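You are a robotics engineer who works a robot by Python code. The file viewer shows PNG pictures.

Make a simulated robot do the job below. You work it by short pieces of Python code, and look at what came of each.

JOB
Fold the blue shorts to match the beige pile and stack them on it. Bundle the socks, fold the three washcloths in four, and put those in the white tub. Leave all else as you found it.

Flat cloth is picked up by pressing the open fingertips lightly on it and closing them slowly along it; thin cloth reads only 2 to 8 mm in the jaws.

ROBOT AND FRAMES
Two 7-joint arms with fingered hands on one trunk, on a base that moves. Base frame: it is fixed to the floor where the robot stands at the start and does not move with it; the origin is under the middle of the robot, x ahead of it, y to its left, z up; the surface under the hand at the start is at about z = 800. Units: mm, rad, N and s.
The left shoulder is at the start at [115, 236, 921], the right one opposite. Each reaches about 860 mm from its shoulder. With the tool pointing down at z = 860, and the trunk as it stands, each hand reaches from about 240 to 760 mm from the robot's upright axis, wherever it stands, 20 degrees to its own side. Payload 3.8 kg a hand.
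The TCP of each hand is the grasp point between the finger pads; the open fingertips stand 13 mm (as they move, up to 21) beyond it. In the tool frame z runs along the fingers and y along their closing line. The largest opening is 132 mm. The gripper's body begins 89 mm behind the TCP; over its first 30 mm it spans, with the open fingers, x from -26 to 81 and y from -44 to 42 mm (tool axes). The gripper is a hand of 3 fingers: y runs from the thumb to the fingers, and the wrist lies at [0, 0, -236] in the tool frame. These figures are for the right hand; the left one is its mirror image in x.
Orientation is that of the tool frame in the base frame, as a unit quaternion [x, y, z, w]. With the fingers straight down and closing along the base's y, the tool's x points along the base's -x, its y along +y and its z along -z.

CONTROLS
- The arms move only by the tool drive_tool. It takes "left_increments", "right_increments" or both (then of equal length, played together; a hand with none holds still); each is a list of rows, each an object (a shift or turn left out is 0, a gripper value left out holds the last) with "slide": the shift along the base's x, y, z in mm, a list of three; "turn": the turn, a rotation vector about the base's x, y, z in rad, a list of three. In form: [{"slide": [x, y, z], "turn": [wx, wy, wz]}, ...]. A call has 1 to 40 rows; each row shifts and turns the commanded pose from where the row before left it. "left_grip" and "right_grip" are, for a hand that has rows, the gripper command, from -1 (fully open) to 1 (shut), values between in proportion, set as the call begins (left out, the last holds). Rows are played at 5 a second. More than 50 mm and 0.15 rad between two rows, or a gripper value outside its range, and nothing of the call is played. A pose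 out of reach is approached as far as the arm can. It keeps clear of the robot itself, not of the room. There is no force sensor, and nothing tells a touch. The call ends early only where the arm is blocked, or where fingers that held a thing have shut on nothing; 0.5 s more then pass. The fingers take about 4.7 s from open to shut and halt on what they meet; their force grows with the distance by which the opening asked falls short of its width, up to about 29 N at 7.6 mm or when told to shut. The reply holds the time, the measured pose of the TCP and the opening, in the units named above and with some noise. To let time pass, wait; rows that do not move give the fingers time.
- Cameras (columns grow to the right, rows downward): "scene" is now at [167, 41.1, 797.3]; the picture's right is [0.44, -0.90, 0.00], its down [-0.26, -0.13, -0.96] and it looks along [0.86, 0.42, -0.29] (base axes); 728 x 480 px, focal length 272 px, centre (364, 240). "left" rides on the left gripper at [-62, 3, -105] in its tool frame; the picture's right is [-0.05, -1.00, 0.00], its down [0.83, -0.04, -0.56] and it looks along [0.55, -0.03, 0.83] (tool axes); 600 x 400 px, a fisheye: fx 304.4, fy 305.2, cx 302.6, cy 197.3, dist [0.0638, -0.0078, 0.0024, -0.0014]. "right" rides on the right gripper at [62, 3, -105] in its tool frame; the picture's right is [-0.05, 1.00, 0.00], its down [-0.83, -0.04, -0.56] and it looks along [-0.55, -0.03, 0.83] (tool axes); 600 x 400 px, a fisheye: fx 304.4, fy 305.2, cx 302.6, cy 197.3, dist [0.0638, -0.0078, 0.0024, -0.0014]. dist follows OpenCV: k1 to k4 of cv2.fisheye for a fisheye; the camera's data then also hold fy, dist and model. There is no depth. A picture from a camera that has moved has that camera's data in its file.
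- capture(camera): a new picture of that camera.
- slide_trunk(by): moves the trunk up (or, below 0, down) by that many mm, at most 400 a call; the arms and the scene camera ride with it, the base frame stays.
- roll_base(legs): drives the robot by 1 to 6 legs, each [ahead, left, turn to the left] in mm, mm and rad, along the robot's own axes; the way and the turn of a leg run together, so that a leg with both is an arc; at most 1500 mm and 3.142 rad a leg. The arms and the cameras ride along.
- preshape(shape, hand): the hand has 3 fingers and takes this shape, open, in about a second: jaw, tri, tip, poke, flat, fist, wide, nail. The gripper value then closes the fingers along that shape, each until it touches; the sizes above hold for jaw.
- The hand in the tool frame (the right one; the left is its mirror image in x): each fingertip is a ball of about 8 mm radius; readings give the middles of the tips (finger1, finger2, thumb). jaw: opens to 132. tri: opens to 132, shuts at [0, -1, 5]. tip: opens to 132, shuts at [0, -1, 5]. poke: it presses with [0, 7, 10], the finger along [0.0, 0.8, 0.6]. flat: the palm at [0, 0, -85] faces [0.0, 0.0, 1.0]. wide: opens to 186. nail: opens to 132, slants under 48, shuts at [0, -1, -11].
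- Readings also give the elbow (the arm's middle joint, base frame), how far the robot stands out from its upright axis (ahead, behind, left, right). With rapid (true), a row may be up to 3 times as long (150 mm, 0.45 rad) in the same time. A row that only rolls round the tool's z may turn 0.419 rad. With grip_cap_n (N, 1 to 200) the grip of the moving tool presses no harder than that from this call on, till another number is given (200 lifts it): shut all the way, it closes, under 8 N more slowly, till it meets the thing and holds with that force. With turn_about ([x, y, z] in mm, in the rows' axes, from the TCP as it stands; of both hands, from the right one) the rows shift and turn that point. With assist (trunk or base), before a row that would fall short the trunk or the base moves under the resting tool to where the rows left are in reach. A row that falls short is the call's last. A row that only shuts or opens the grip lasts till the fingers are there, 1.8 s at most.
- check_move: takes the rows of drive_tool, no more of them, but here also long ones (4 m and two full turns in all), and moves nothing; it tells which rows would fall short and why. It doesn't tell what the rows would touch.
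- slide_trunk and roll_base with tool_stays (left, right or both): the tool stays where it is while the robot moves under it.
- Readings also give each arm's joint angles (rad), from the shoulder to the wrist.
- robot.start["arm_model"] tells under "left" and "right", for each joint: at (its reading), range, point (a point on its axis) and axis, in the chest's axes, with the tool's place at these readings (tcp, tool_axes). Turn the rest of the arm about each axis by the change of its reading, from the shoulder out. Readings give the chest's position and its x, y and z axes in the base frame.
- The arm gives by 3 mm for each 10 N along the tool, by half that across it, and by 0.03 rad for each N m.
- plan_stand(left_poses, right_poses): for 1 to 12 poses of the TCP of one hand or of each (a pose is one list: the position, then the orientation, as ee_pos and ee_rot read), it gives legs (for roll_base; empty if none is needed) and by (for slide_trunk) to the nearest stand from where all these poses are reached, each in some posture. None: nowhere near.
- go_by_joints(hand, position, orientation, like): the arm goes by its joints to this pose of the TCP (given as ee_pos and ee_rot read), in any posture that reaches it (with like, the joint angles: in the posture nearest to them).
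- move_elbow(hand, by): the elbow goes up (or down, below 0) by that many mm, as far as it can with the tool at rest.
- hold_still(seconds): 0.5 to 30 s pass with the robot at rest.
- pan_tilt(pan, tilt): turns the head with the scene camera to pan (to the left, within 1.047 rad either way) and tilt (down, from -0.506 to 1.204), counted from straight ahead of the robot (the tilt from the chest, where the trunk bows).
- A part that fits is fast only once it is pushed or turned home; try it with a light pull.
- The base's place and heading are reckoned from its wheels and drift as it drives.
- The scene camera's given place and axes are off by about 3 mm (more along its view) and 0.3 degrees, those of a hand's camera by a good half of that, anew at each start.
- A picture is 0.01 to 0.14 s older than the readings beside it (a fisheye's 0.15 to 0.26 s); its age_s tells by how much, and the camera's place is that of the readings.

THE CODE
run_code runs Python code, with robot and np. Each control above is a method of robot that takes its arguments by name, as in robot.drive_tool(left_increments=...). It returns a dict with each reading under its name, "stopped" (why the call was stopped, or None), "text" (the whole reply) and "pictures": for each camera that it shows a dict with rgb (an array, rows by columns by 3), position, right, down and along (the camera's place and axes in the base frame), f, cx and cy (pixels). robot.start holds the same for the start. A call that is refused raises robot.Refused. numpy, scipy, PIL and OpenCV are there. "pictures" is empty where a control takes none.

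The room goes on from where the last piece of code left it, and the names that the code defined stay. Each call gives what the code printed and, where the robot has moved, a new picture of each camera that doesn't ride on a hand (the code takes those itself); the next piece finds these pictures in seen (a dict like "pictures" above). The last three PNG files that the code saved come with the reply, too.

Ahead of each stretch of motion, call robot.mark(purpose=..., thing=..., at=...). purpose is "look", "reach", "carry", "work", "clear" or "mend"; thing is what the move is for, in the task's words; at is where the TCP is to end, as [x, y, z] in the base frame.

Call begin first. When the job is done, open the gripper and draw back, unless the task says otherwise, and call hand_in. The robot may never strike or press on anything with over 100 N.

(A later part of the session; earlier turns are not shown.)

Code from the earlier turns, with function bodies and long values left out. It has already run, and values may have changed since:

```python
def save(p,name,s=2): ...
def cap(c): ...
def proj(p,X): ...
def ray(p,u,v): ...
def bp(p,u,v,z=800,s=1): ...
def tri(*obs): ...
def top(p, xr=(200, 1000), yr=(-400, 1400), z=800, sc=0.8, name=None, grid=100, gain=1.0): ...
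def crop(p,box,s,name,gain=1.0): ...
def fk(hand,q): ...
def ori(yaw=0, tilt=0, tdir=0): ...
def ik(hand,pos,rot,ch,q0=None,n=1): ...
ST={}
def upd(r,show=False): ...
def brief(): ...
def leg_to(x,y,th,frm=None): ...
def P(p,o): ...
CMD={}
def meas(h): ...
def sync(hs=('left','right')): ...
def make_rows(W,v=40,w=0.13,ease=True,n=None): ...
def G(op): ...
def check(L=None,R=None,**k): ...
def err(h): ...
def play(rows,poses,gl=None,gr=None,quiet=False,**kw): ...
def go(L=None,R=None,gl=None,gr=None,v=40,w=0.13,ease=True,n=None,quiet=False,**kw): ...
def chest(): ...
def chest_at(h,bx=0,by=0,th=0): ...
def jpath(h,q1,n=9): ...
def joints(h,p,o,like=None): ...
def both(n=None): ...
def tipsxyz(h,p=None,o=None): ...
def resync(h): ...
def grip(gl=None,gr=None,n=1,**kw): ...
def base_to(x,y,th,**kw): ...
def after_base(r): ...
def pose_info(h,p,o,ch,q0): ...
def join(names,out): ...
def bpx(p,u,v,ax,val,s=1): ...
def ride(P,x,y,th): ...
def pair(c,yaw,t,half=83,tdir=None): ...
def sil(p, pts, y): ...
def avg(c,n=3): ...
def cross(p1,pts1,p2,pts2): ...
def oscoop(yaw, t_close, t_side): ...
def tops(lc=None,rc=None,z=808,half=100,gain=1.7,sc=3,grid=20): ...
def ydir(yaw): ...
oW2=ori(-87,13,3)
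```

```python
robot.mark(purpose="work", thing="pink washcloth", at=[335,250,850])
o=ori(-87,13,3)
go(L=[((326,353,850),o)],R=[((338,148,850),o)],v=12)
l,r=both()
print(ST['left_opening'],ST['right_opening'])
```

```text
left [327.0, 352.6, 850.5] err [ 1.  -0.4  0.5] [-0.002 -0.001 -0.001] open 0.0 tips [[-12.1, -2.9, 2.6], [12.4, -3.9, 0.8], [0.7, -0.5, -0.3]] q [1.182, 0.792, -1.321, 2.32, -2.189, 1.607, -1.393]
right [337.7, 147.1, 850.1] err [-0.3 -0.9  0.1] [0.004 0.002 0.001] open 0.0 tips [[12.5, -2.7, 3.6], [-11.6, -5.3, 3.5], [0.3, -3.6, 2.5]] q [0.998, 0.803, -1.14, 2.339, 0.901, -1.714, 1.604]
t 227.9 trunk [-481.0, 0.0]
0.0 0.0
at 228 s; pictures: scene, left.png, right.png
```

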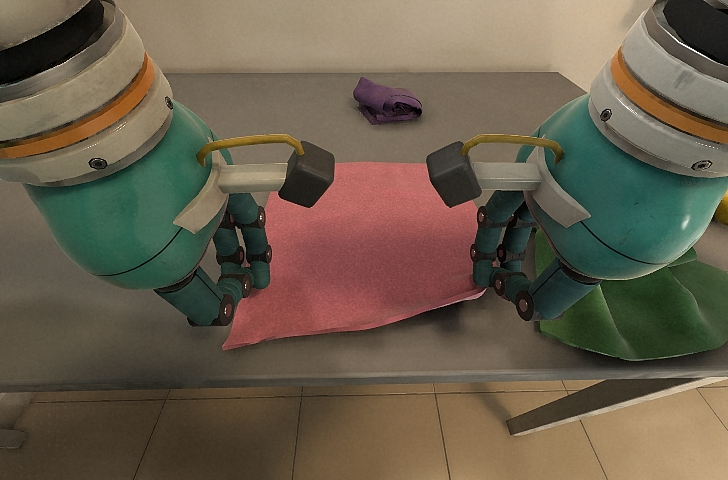

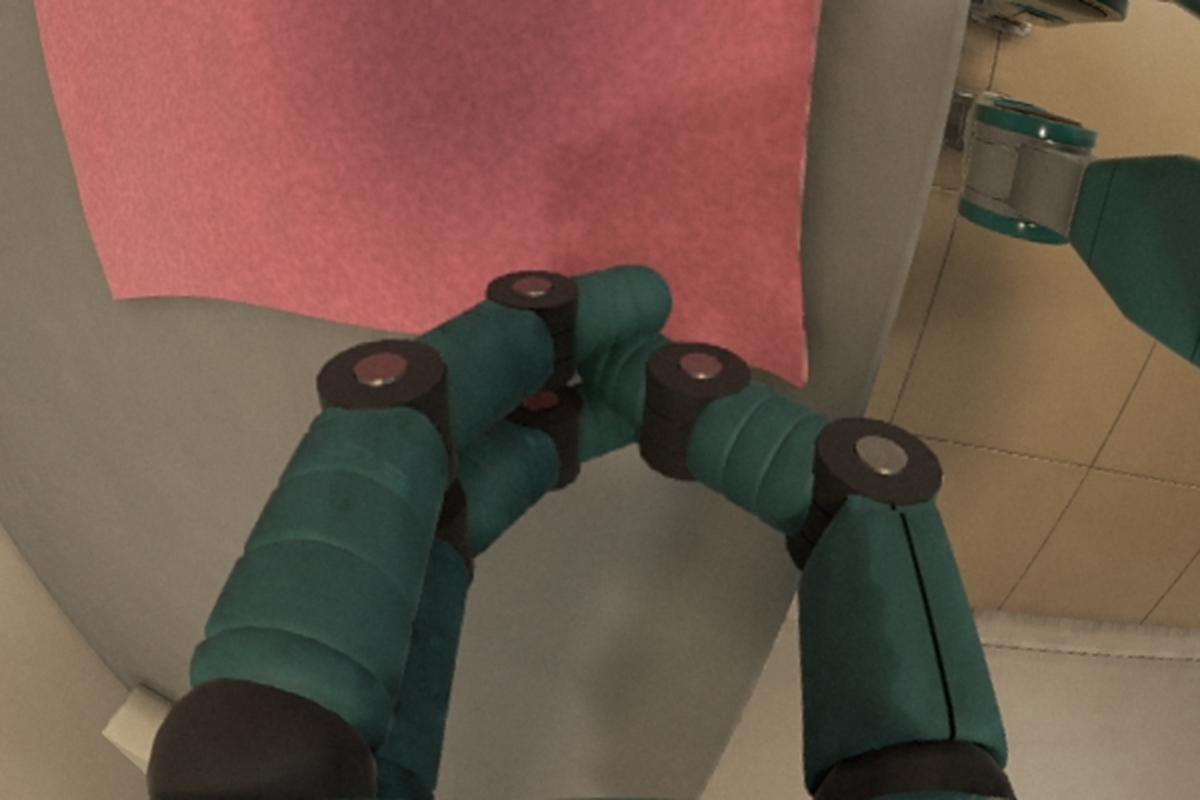

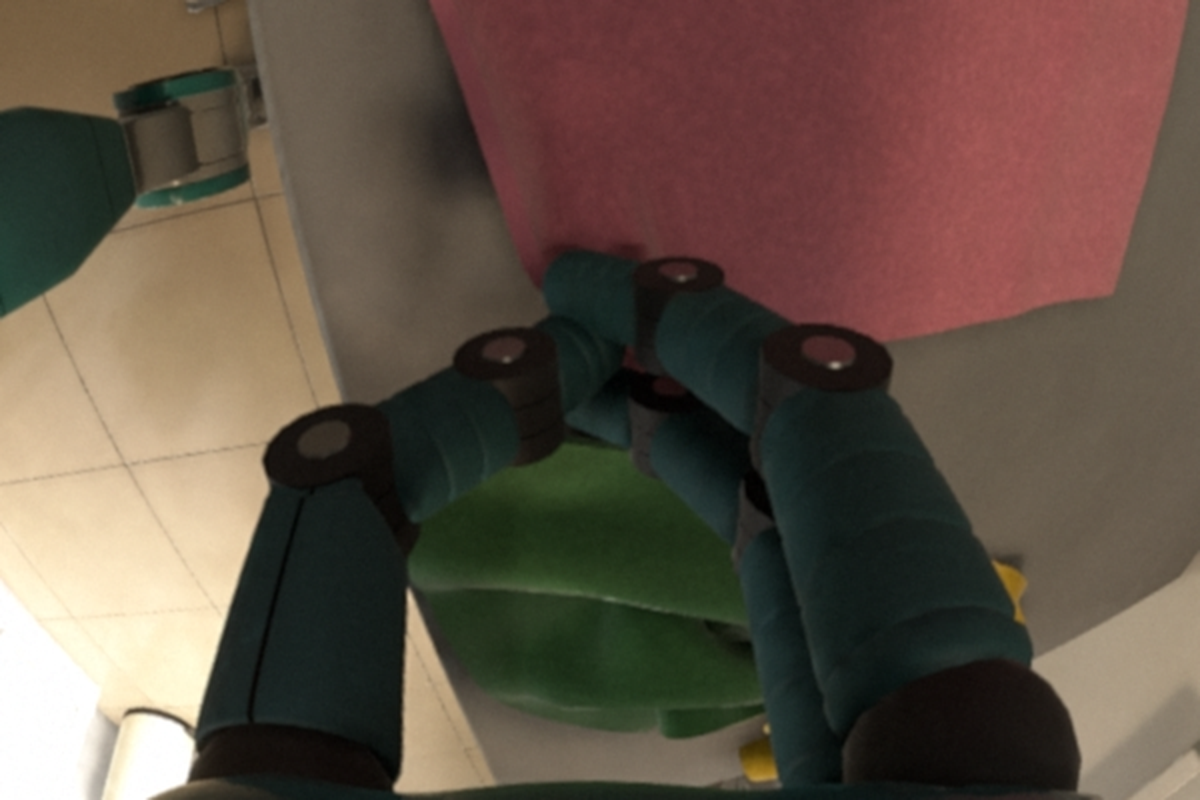

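```python
l,r=tops(lc=(350,340),rc=(350,170),half=110)
s=seen['scene']
top(s,xr=(230,620),yr=(60,440),z=806,sc=2.2,name='t',grid=50,gain=1.2)
print(bp(l,403,192,806), bp(l,57,149,806))
```

```text
[277.85521918 372.65814651 806.        ] [550.19032569 395.06045724 806.        ]
at 228 s; pictures: j.png, t.png
```

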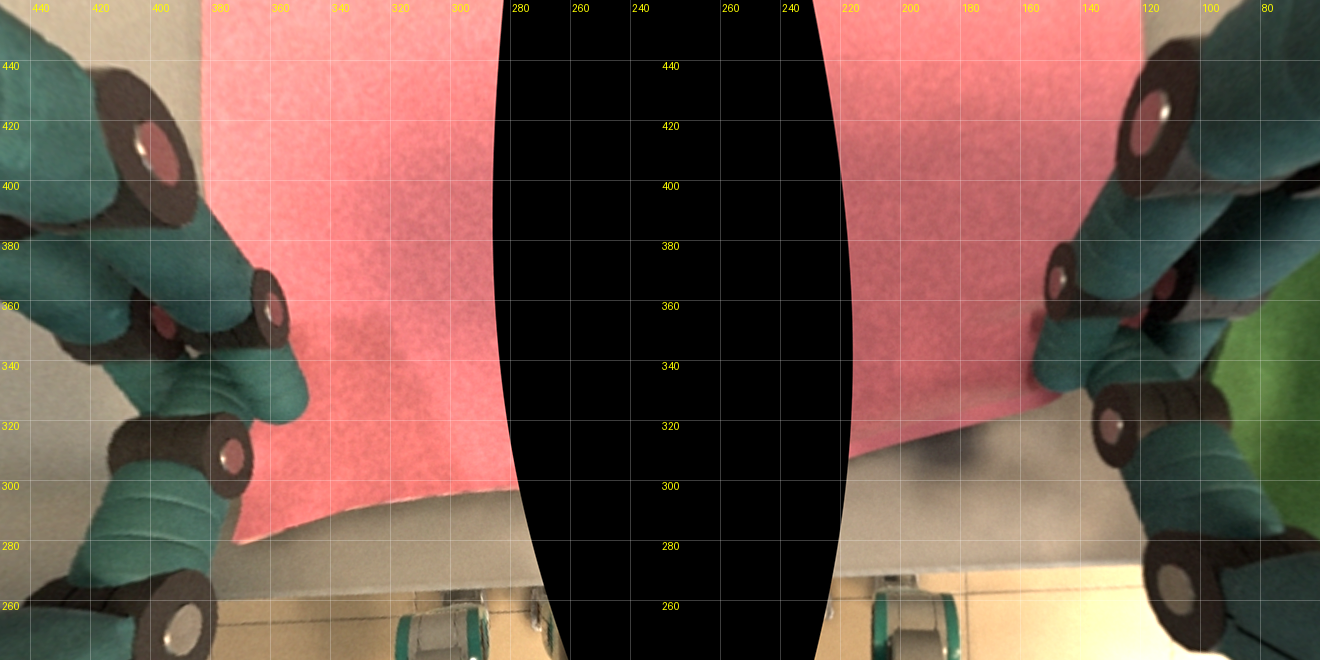

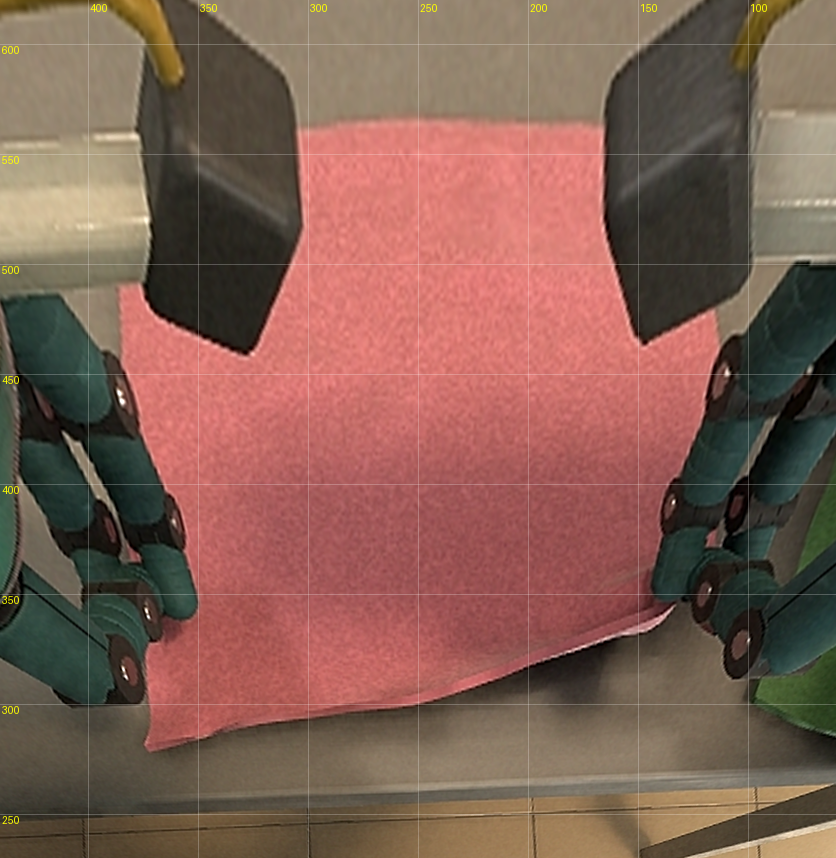

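```python
robot.mark(purpose="mend", thing="pink washcloth", at=[322,352,820])
o=ori(-87,0,3)
r=check(L=[((322,352,840),o),((322,352,819.5),o)],v=10)
if 'every row' in r['text']:
    go(L=[((323,352,843),ori(-87,4,3)),((322,352,834),o)],gl=44,n=8)
    go(L=[((322,352,819.5),o)],v=6)
    l,r=tops(lc=(330,340),rc=(350,170),half=80,sc=4)
    print(tipsxyz('left'))
```

```text
6 rows: every row is in reach
left fingertips at the last pose, as now bent (base frame): [[320.0, 339.0, 817.0], [318.0, 363.0, 819.0], [322.0, 351.0, 820.0]]
left [322.2, 350.6, 833.9] err [ 0.2 -1.4 -0.1] [ 0.006  0.003 -0.001] open 44.6 tips [[-12.4, 29.8, 5.1], [12.0, 30.5, 5.0], [-0.4, -30.6, 3.6]] q [1.173, 0.778, -1.279, 2.149, -1.944, 1.546, -1.55]
t 229.8 trunk [-481.0, 0.0]
left [322.3, 351.3, 820.5] err [ 0.3 -0.7  1. ] [ 0.006  0.    -0.001] open 44.6 tips [[-12.4, 29.8, 5.1], [12.0, 30.5, 5.0], [-0.4, -30.6, 3.6]] q [1.154, 0.771, -1.3, 2.133, -1.979, 1.527, -1.559]
t 231.2 trunk [-481.0, 0.0]
[[352.7 340.5 815.3]
 [352.1 364.9 815.6]
 [291.8 349.4 816.9]]
at 231 s; pictures: scene, j.png
```

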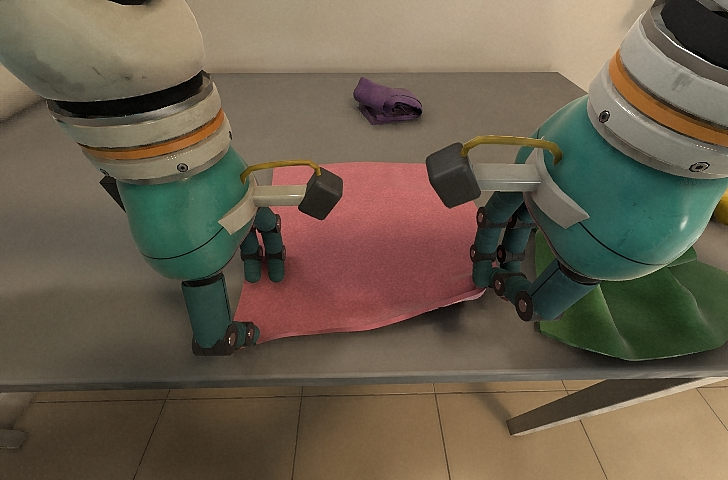

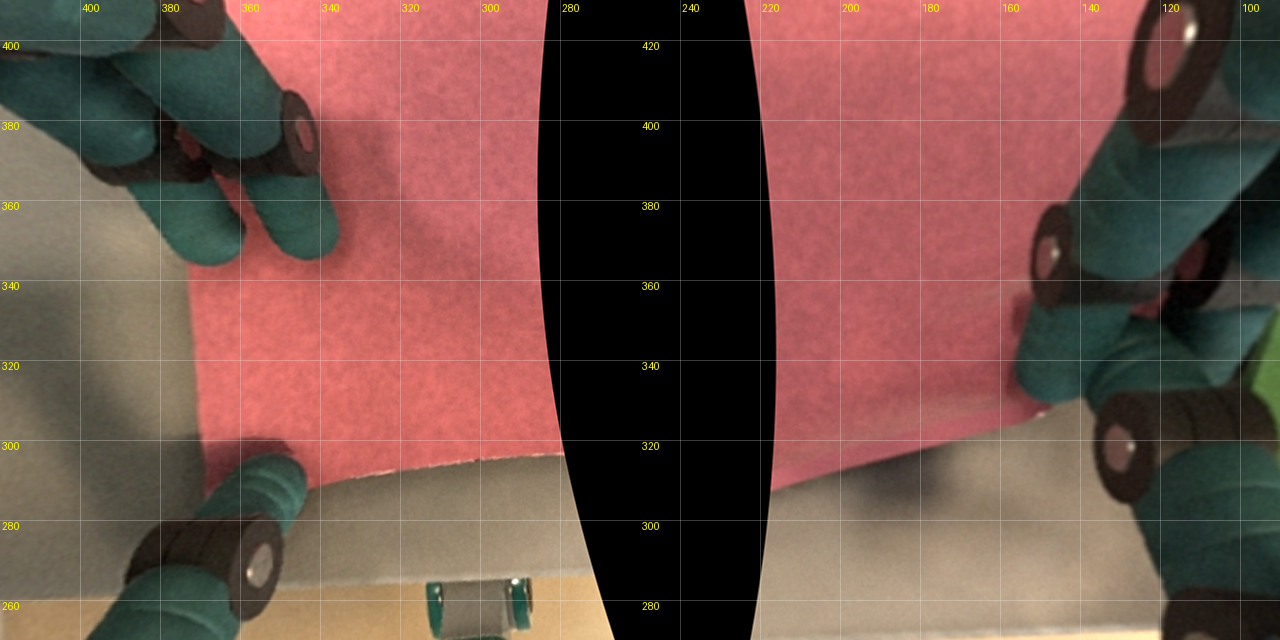

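```python
robot.mark(purpose="work", thing="pink washcloth", at=[342,352,850])
o=ori(-87,2,3)
go(L=[((322,352,818.3),o)],n=1,quiet=True)
go(L=[((342,353,818.3),o)],gl=0,n=8,ease=False)
grip(gl=0,n=2)
l=cap('left'); save(l,'left')
```

```text
left [342.3, 351.5, 820.8] err [ 0.3 -1.5  2.5] [ 0.002  0.001 -0.001] open 6.5 tips [[-11.9, 7.7, 5.7], [12.5, 8.4, 6.1], [-0.3, -19.1, 4.7]] q [1.166, 0.771, -1.299, 2.094, -1.998, 1.51, -1.59]
t 233.8 trunk [-481.0, 0.0]
left [343.3, 351.2, 819.5] err [ 1.3 -1.8  1.2] [ 0.002 -0.002 -0.001] open 5.0 [[-11.5, 1.5, 4.4], [12.0, 3.1, 4.2], [0.2, -15.2, 2.6]]
t 234.7
at 235 s; pictures: scene, left.png
```

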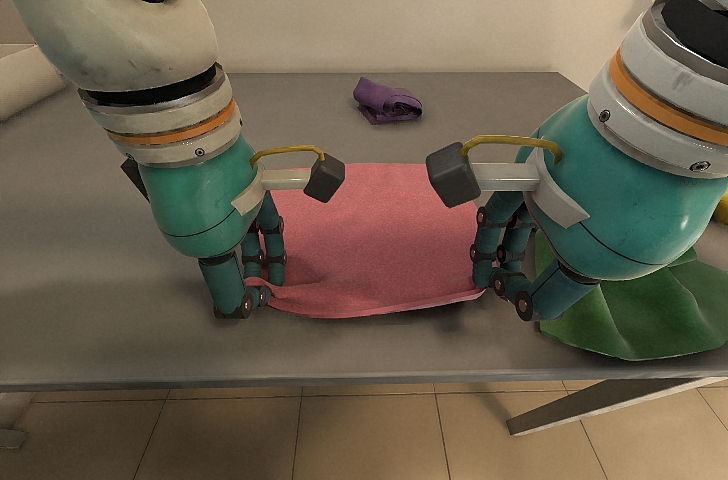

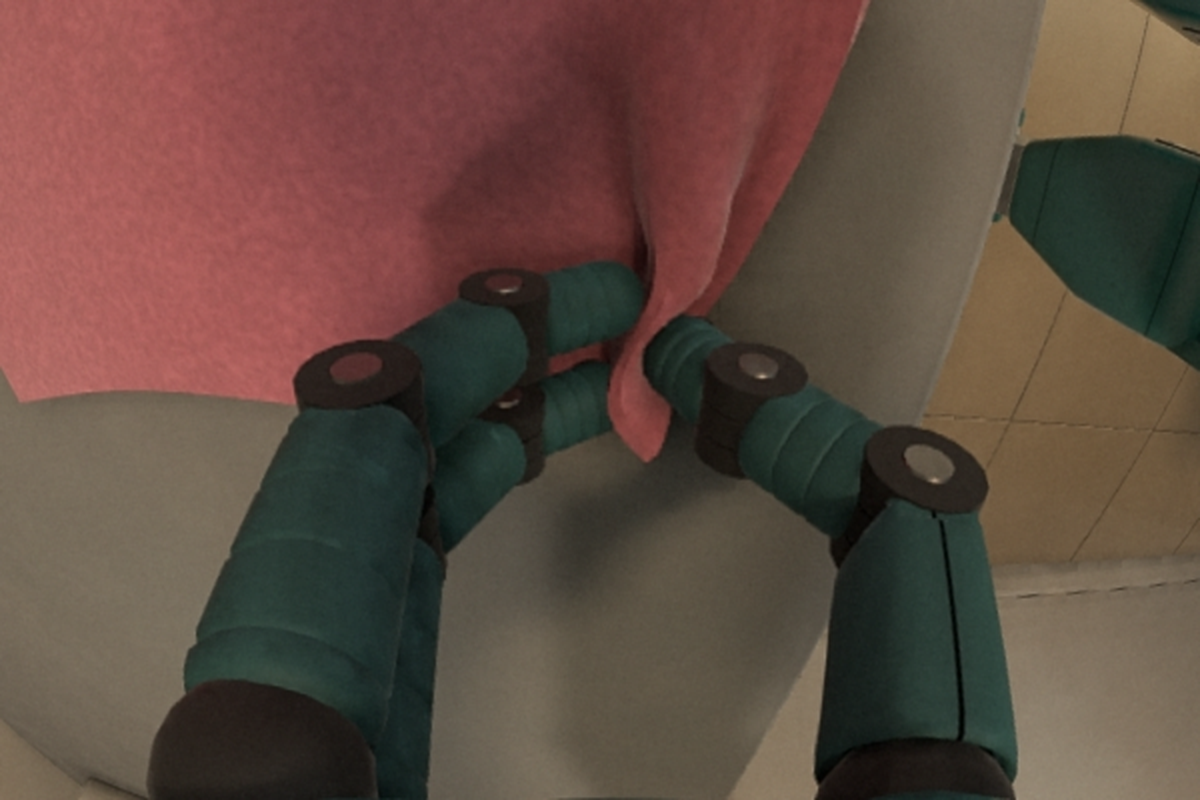

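```python
robot.mark(purpose="work", thing="pink washcloth", at=[500,262,840])
L=[((358,355,853),ori(-87,0,3)),((402,358,880),ori(-87,-5,3)),((447,361,870),ori(-87,-10,3)),((476,363,846),ori(-87,-14,3))]
R=[((362,149,880),ori(-87,6,3)),((418,152,902),ori(-87,-2,3)),((478,155,885),ori(-87,-9,3)),((514,157,852),ori(-87,-14,3))]
r=check(L=L,R=R,v=22)
if 'every row' in r['text']:
    go(L=L,R=R,v=22)
    l,r=both()
```

```text
12 rows: every row is in reach
left fingertips at the last pose, as now bent (base frame): [[478.0, 350.0, 842.0], [478.0, 374.0, 841.0], [461.0, 361.0, 847.0]]
right fingertips at the last pose, as now bent (base frame): [[510.0, 169.0, 849.0], [510.0, 144.0, 850.0], [510.0, 157.0, 851.0]]
left [476.6, 361.8, 845.4] err [ 0.6 -1.2 -0.6] [ 0.003 -0.003 -0.001] open 4.8 tips [[-11.5, 1.5, 4.4], [11.9, 1.8, 4.3], [0.2, -15.2, 2.6]] q [1.335, 0.581, -1.21, 1.272, -1.606, 1.609, -2.203]
right [514.6, 156.2, 851.6] err [ 0.6 -0.8 -0.4] [-0.005  0.005  0.001] open 0.0 tips [[12.4, -7.1, 3.5], [-11.8, -5.4, 3.3], [-0.3, -1.7, 1.2]] q [1.29, 0.511, -1.037, 1.112, 1.403, -1.73, 0.799]
t 237.5 trunk [-481.0, 0.0]
at 238 s; pictures: scene, left.png, right.png
```

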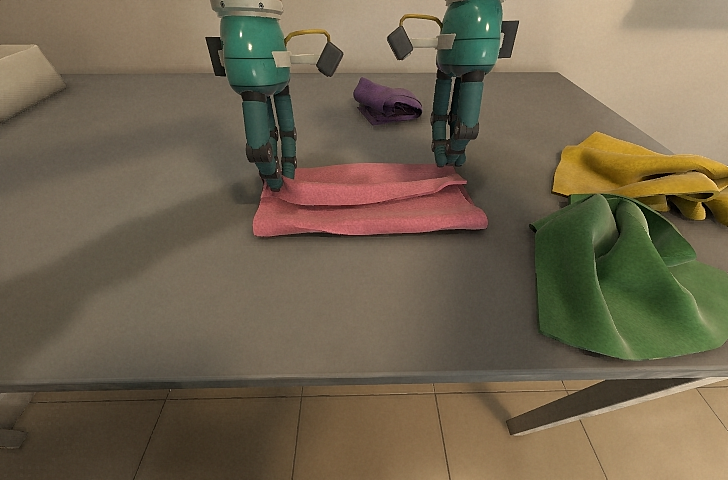

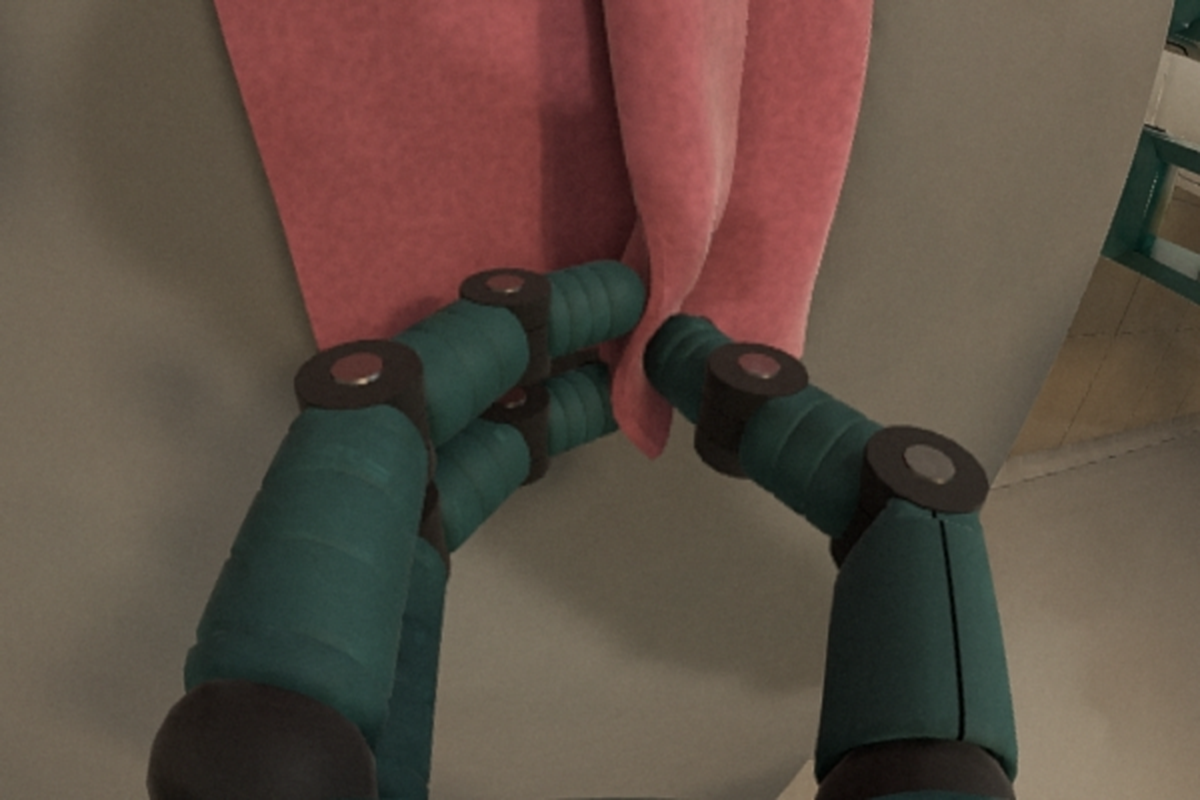

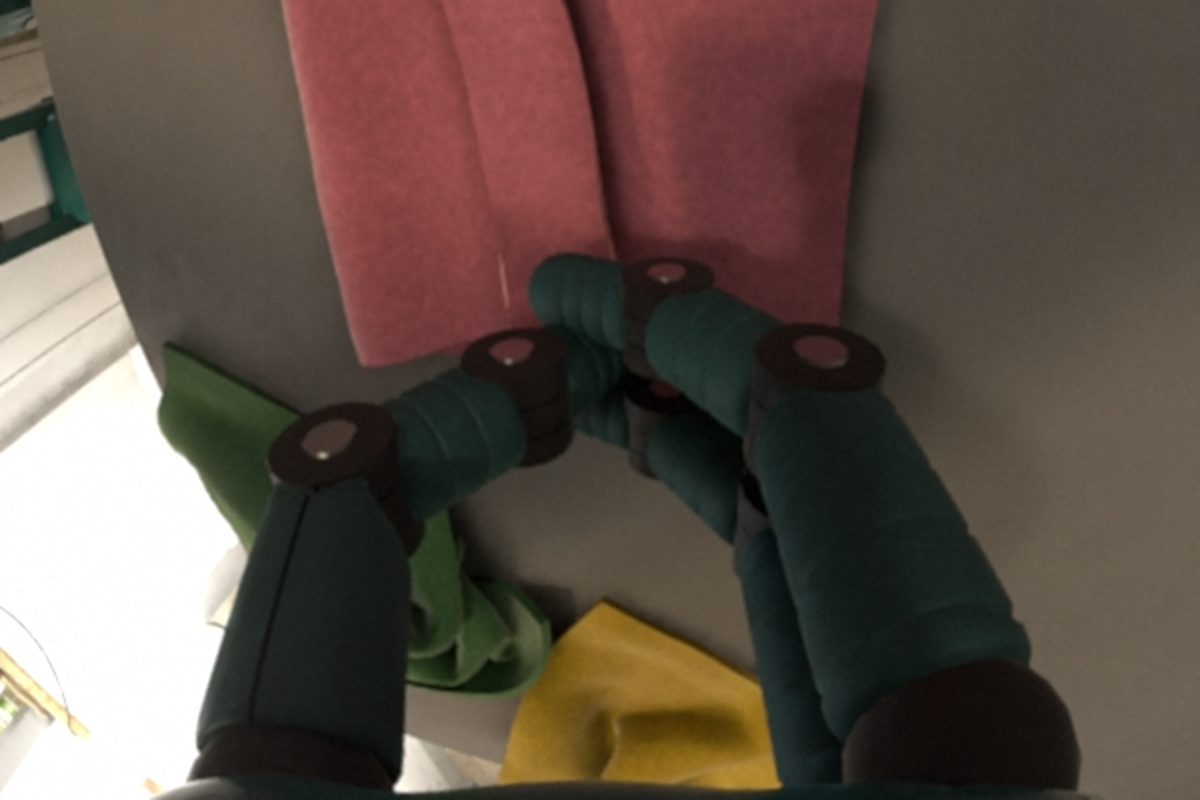

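```python
s=avg('scene')
crop(s,(230,140,510,260),4,'c',1.3)
l,r=tops(lc=(480,330),rc=(480,190),half=110,z=812)
top(s,xr=(370,620),yr=(70,440),z=812,sc=3,name='t',grid=50,gain=1.2)
```

```text
at 238 s; pictures: c.png, j.png, t.png
```

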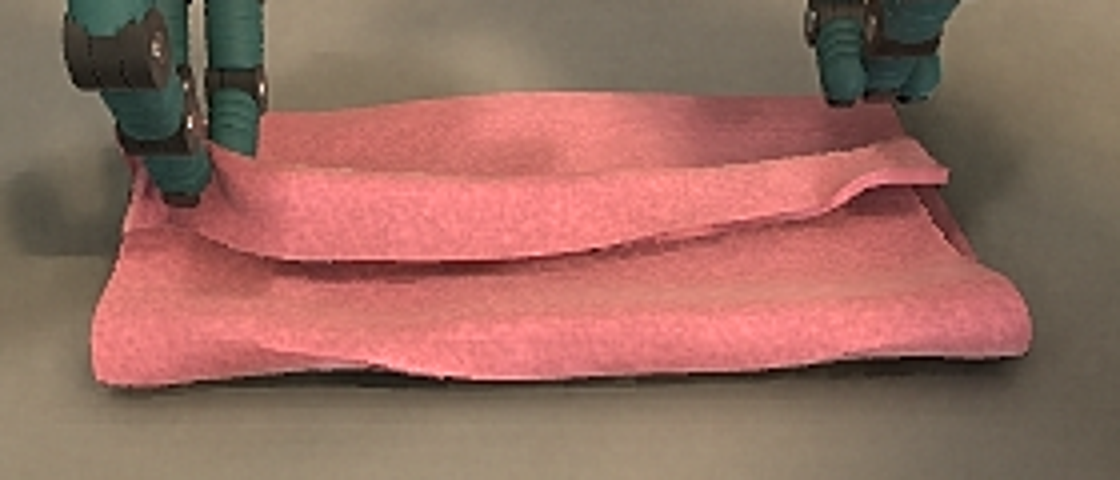

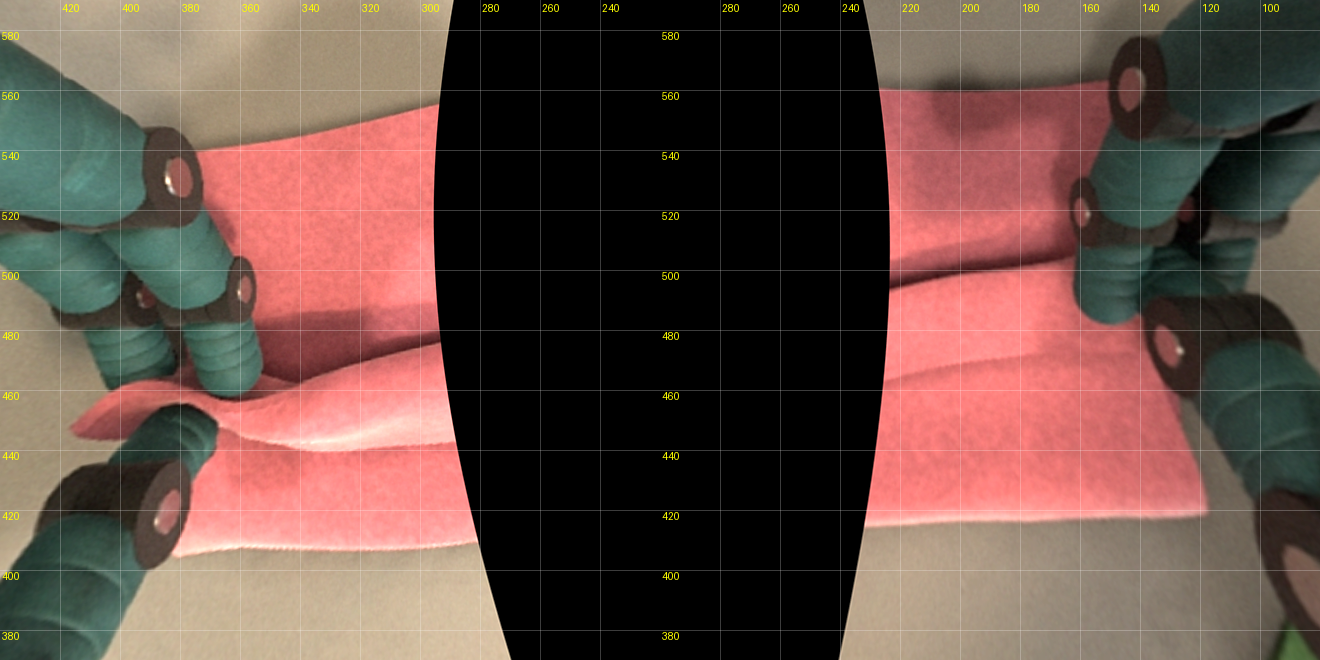

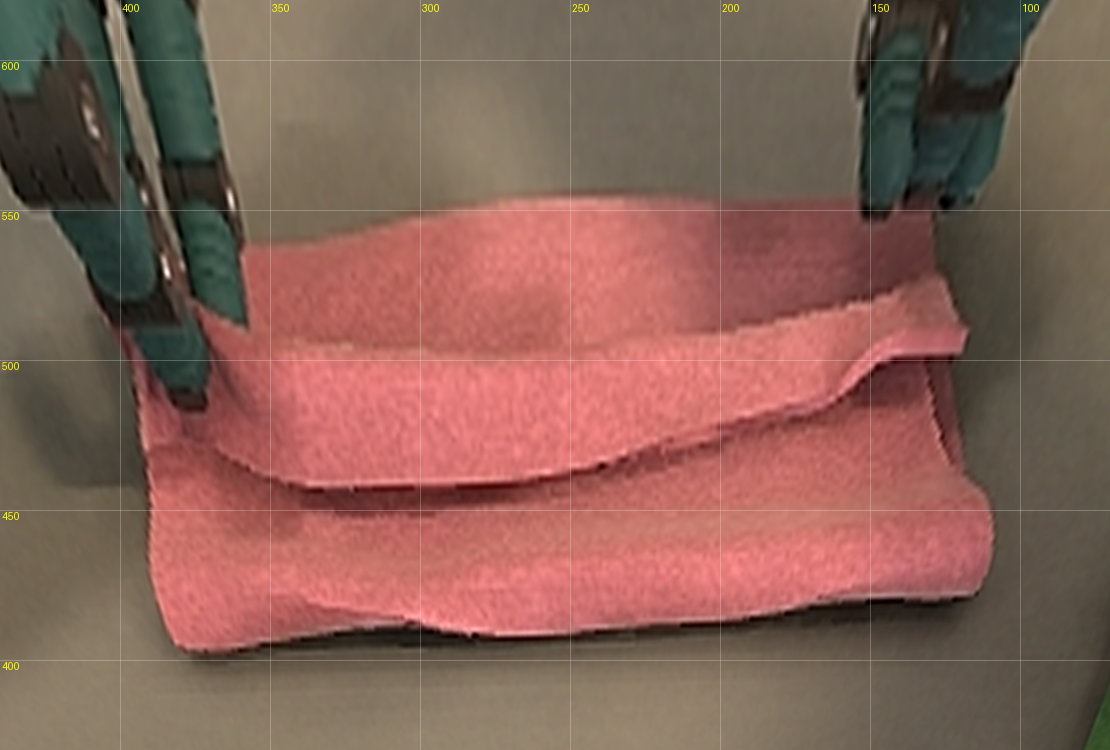

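```python
robot.mark(purpose="mend", thing="pink washcloth", at=[488,158,826])
go(R=[((495,158,853),ori(-87,-6,3)),((487,158,846),ori(-87,-2,3))],gr=46,n=8,quiet=True)
go(R=[((487,158,825),ori(-87,-2,3))],v=7)
l,r=both()
```

```text
right [487.4, 157.8, 824.9] err [ 0.4 -0.2 -0.1] [-0.006  0.003 -0.003] open 47.0 tips [[11.8, 31.0, 5.7], [-12.6, 32.1, 6.6], [0.1, -32.8, 4.0]] q [1.173, 0.637, -1.077, 1.511, 1.237, -1.581, 1.038]
t 241.8 trunk [-481.0, 0.0]
at 242 s; pictures: scene, left.png, right.png
```

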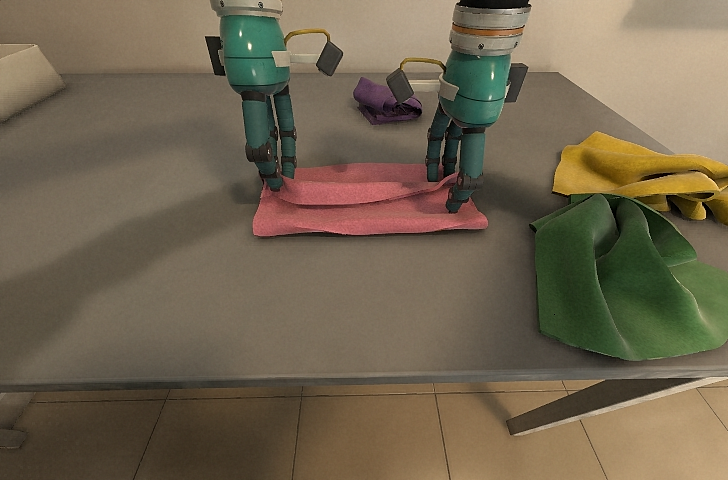

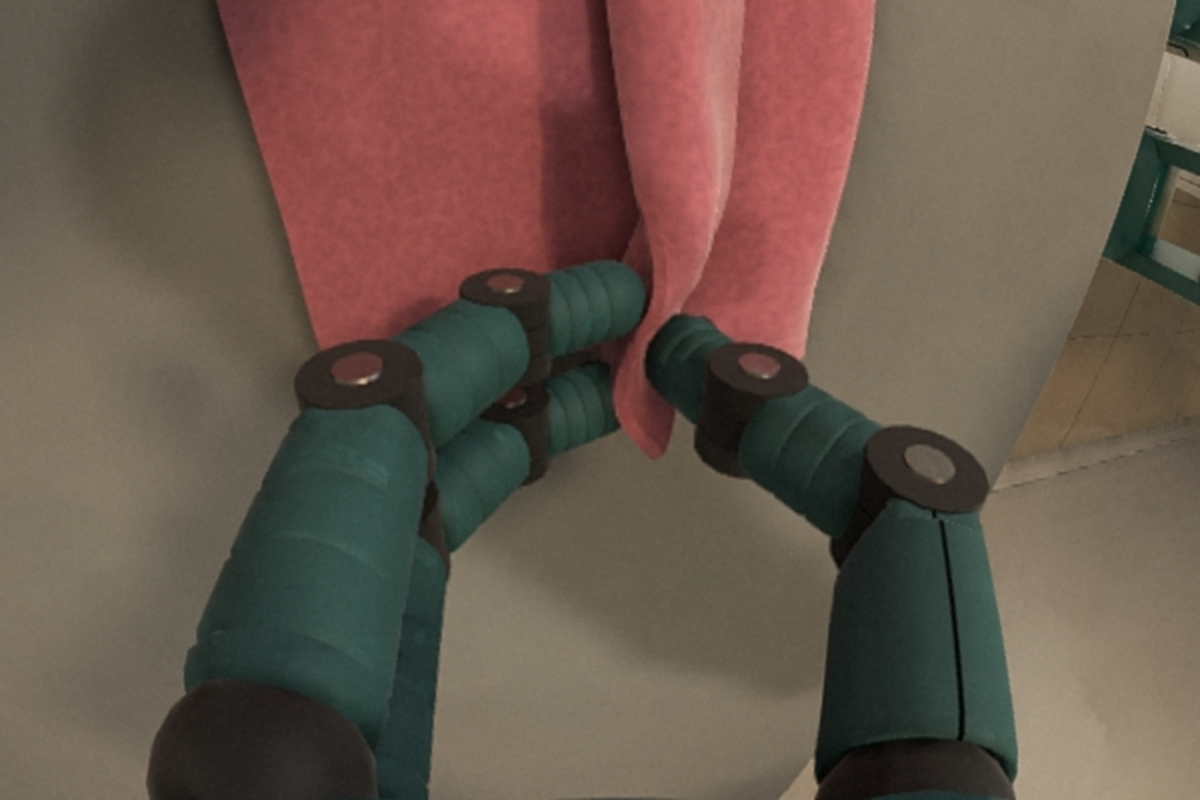

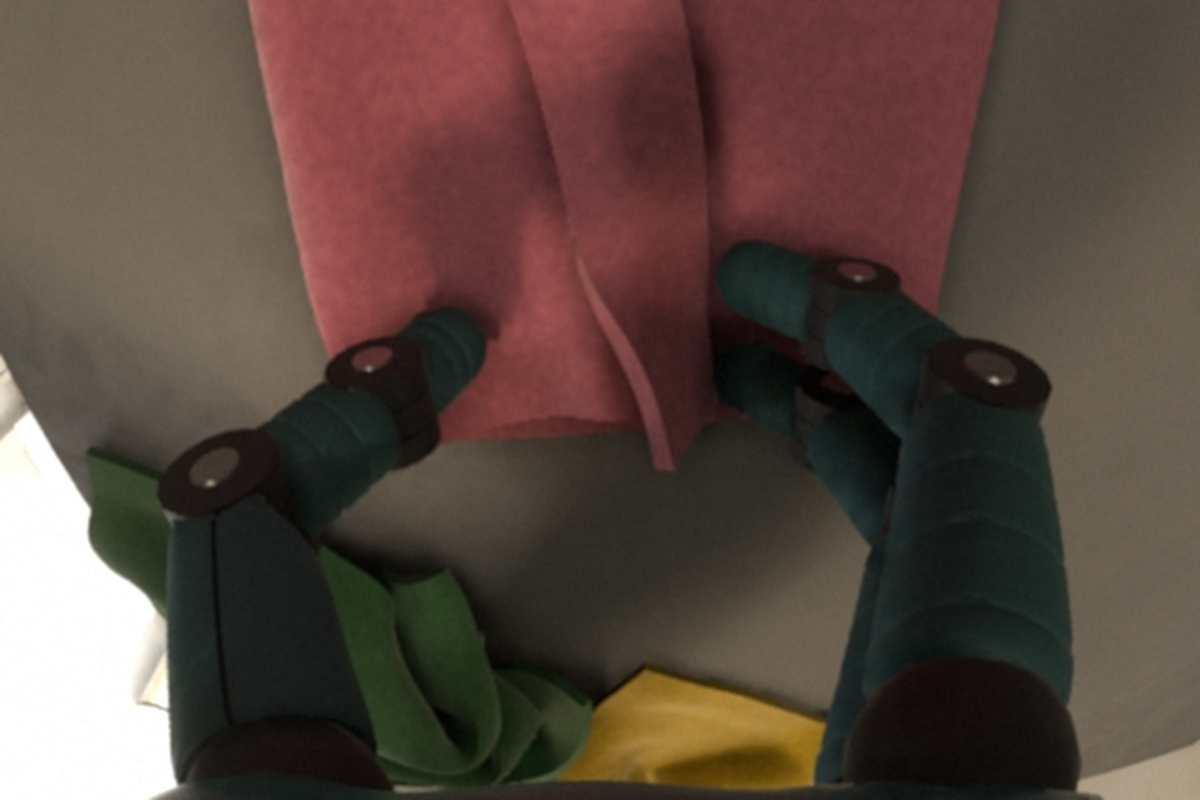

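```python
go(R=[((507,158,825),ori(-87,-2,3))],gr=0,n=8,ease=False,quiet=True)
grip(gr=0,n=2)
robot.mark(purpose="work", thing="pink washcloth", at=[515,258,834])
go(L=[((492,362,835),ori(-87,-14,3))],R=[((538,153,832),ori(-87,-10,3))],v=8)
l,r=tops(lc=(490,340),rc=(500,180),half=100,z=812)
s=avg('scene'); top(s,xr=(370,620),yr=(70,440),z=812,sc=3,name='t',grid=50,gain=1.2)
```

```text
right [507.2, 157.5, 825.0] err [ 0.2 -0.5  0. ] [-0.003  0.003 -0.003] open 0.0 [[11.1, 5.4, 5.5], [-11.6, 5.8, 6.2], [0.0, -12.8, 5.2]]
t 245.3
left [492.8, 360.7, 834.9] err [ 0.8 -1.3 -0.1] [ 0.002 -0.005  0.   ] open 4.8 tips [[-11.5, 1.5, 4.4], [11.9, 1.8, 4.3], [0.2, -15.2, 2.6]] q [1.344, 0.536, -1.216, 1.161, -1.614, 1.595, -2.267]
right [538.1, 153.0, 831.4] err [ 0.1  0.  -0.6] [ 0.002  0.004 -0.001] open 0.0 tips [[11.1, 5.4, 5.5], [-11.1, 4.8, 5.8], [0.0, -12.8, 5.2]] q [1.285, 0.494, -1.052, 1.044, 1.347, -1.642, 0.744]
t 246.8 trunk [-481.0, 0.0]
at 247 s; pictures: scene, j.png, t.png
```

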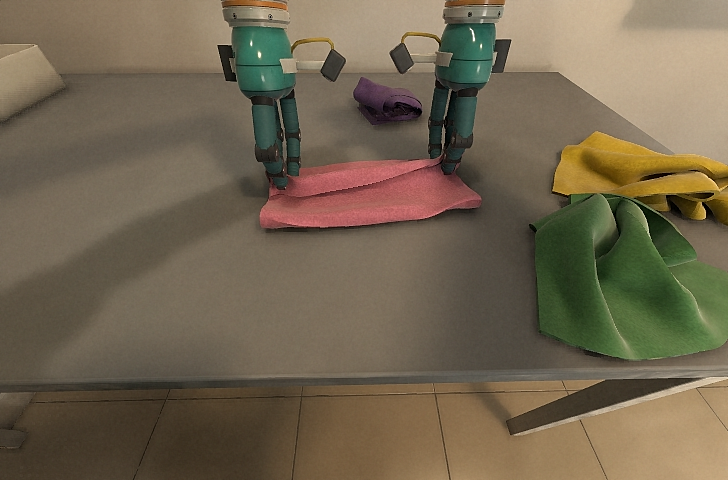

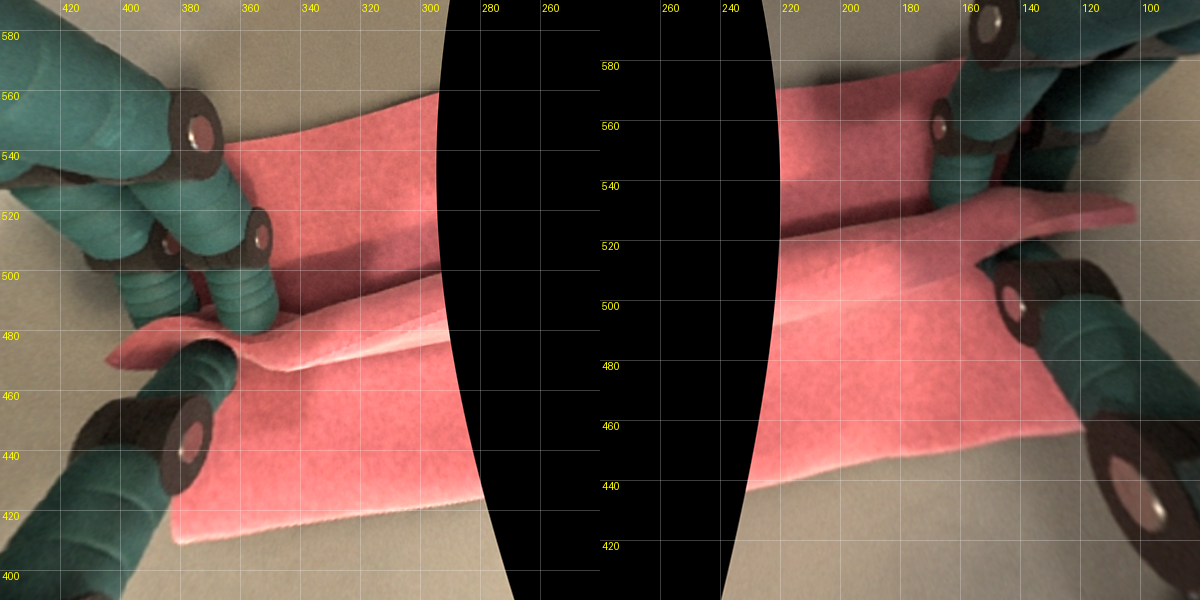

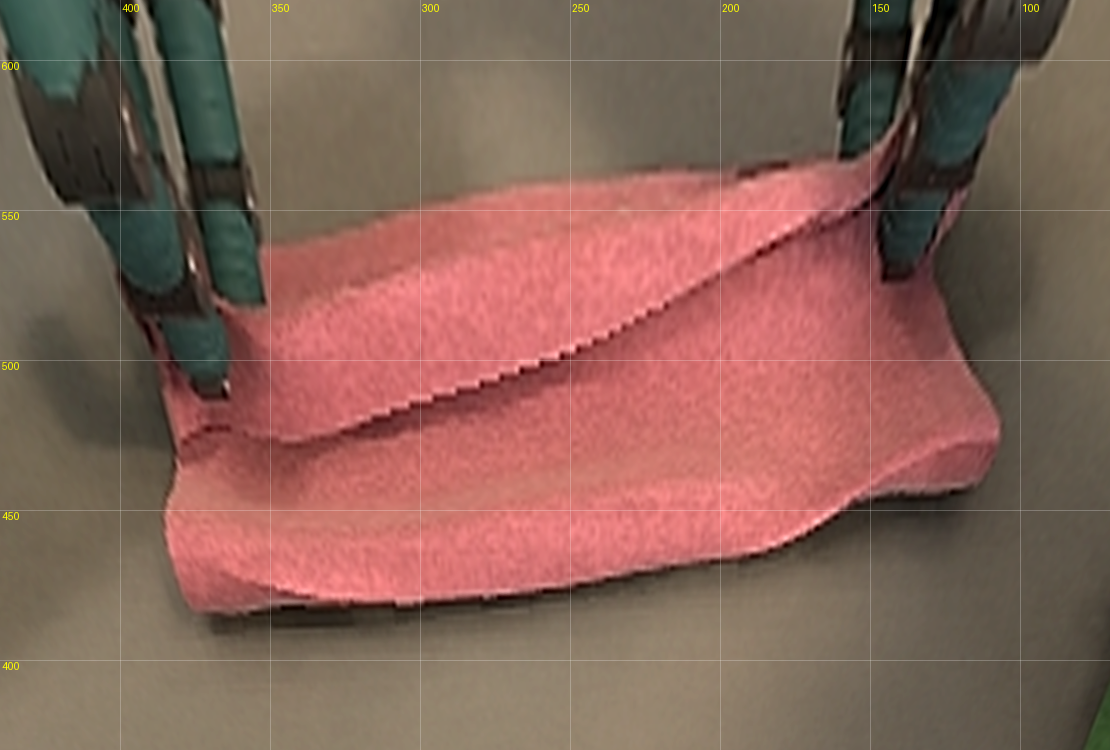

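```python
robot.mark(purpose="work", thing="pink washcloth", at=[595,260,860])
L1=[((512,362,836),ori(-87,2,3))]; R1=[((558,155,835),ori(-87,4,3))]
L2=[((545,360,837),ori(-87,13,3)),((580,358,838),ori(-87,16,3)),((590,358,866),ori(-87,16,3))]
R2=[((585,160,837),ori(-87,14,3)),((618,166,838),ori(-87,18,3)),((626,166,866),ori(-87,20,3))]
r=check(L=L1+L2,R=R1+R2,v=12)
if 'every row' in r['text']:
    go(L=L1,R=R1,gl=44,gr=44,n=6,ease=False,quiet=True)
    go(L=L2,R=R2,v=12)
    l,r=tops(lc=(500,340),rc=(520,180),half=100,z=812)
    s=avg('scene'); crop(s,(230,130,510,250),4,'c',1.3)
```

```text
13 rows: every row is in reach
left fingertips at the last pose, as now bent (base frame): [[594.0, 345.0, 863.0], [593.0, 369.0, 863.0], [577.0, 356.0, 859.0]]
right fingertips at the last pose, as now bent (base frame): [[632.0, 178.0, 862.0], [634.0, 154.0, 862.0], [616.0, 165.0, 857.0]]
left [590.3, 356.8, 865.5] err [ 0.3 -1.2 -0.5] [ 0.004  0.004 -0.   ] open 43.9 tips [[-12.1, 30.2, 4.2], [11.7, 29.7, 4.7], [-1.4, -30.7, 4.1]] q [1.396, 0.6, -1.264, 1.323, -1.977, 1.314, -2.096]
right [626.1, 165.7, 865.5] err [ 0.1 -0.3 -0.5] [-0.005  0.004 -0.003] open 43.9 tips [[12.6, 30.3, 5.4], [-11.7, 30.2, 5.1], [-0.2, -30.6, 3.5]] q [1.29, 0.583, -1.089, 1.281, 0.998, -1.342, 0.937]
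t 250.8 trunk [-481.0, 0.0]
at 251 s; pictures: scene, j.png, c.png
```

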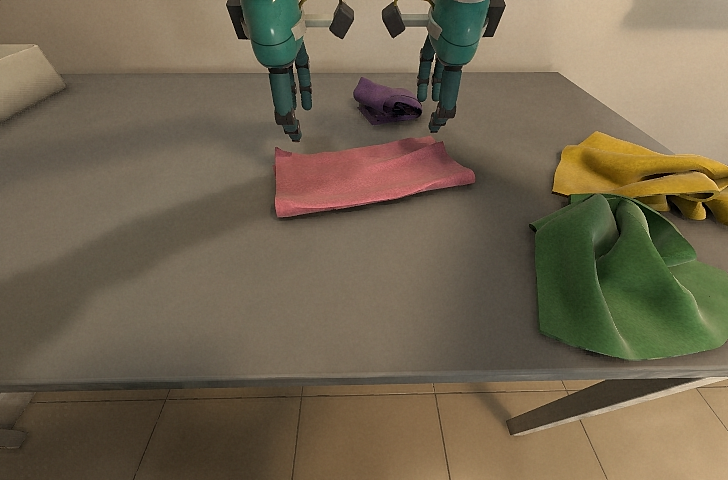

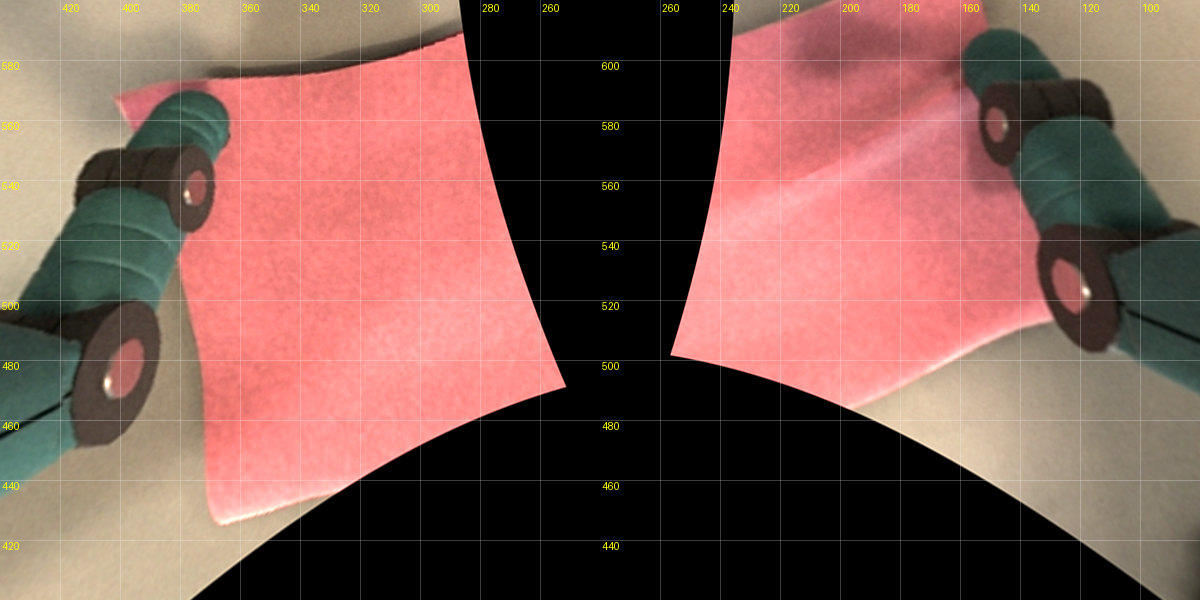

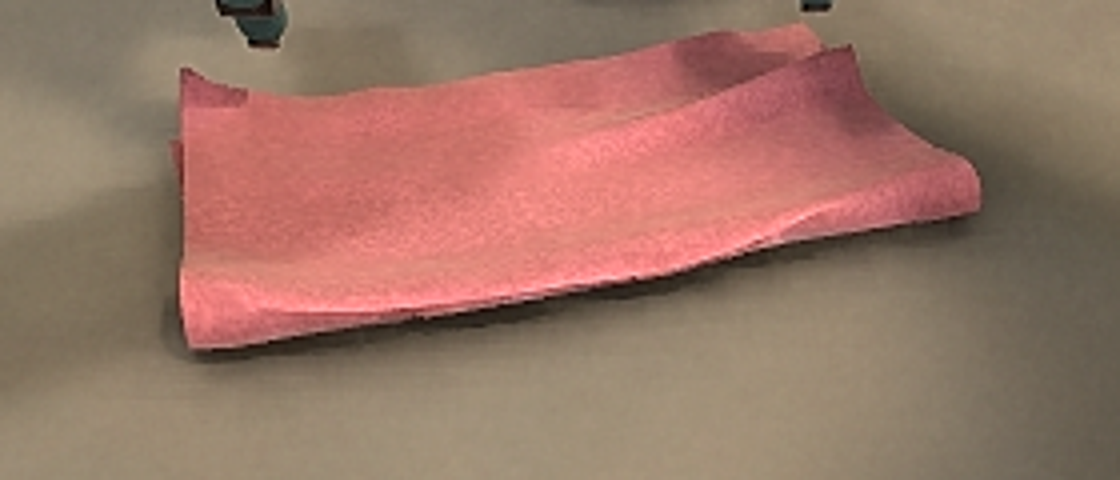

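```python
top(s,xr=(390,700),yr=(70,440),z=810,sc=3,name='t',grid=50,gain=1.2)
l,r=both()
```

```text
at 251 s; pictures: t.png, left.png, right.png
```

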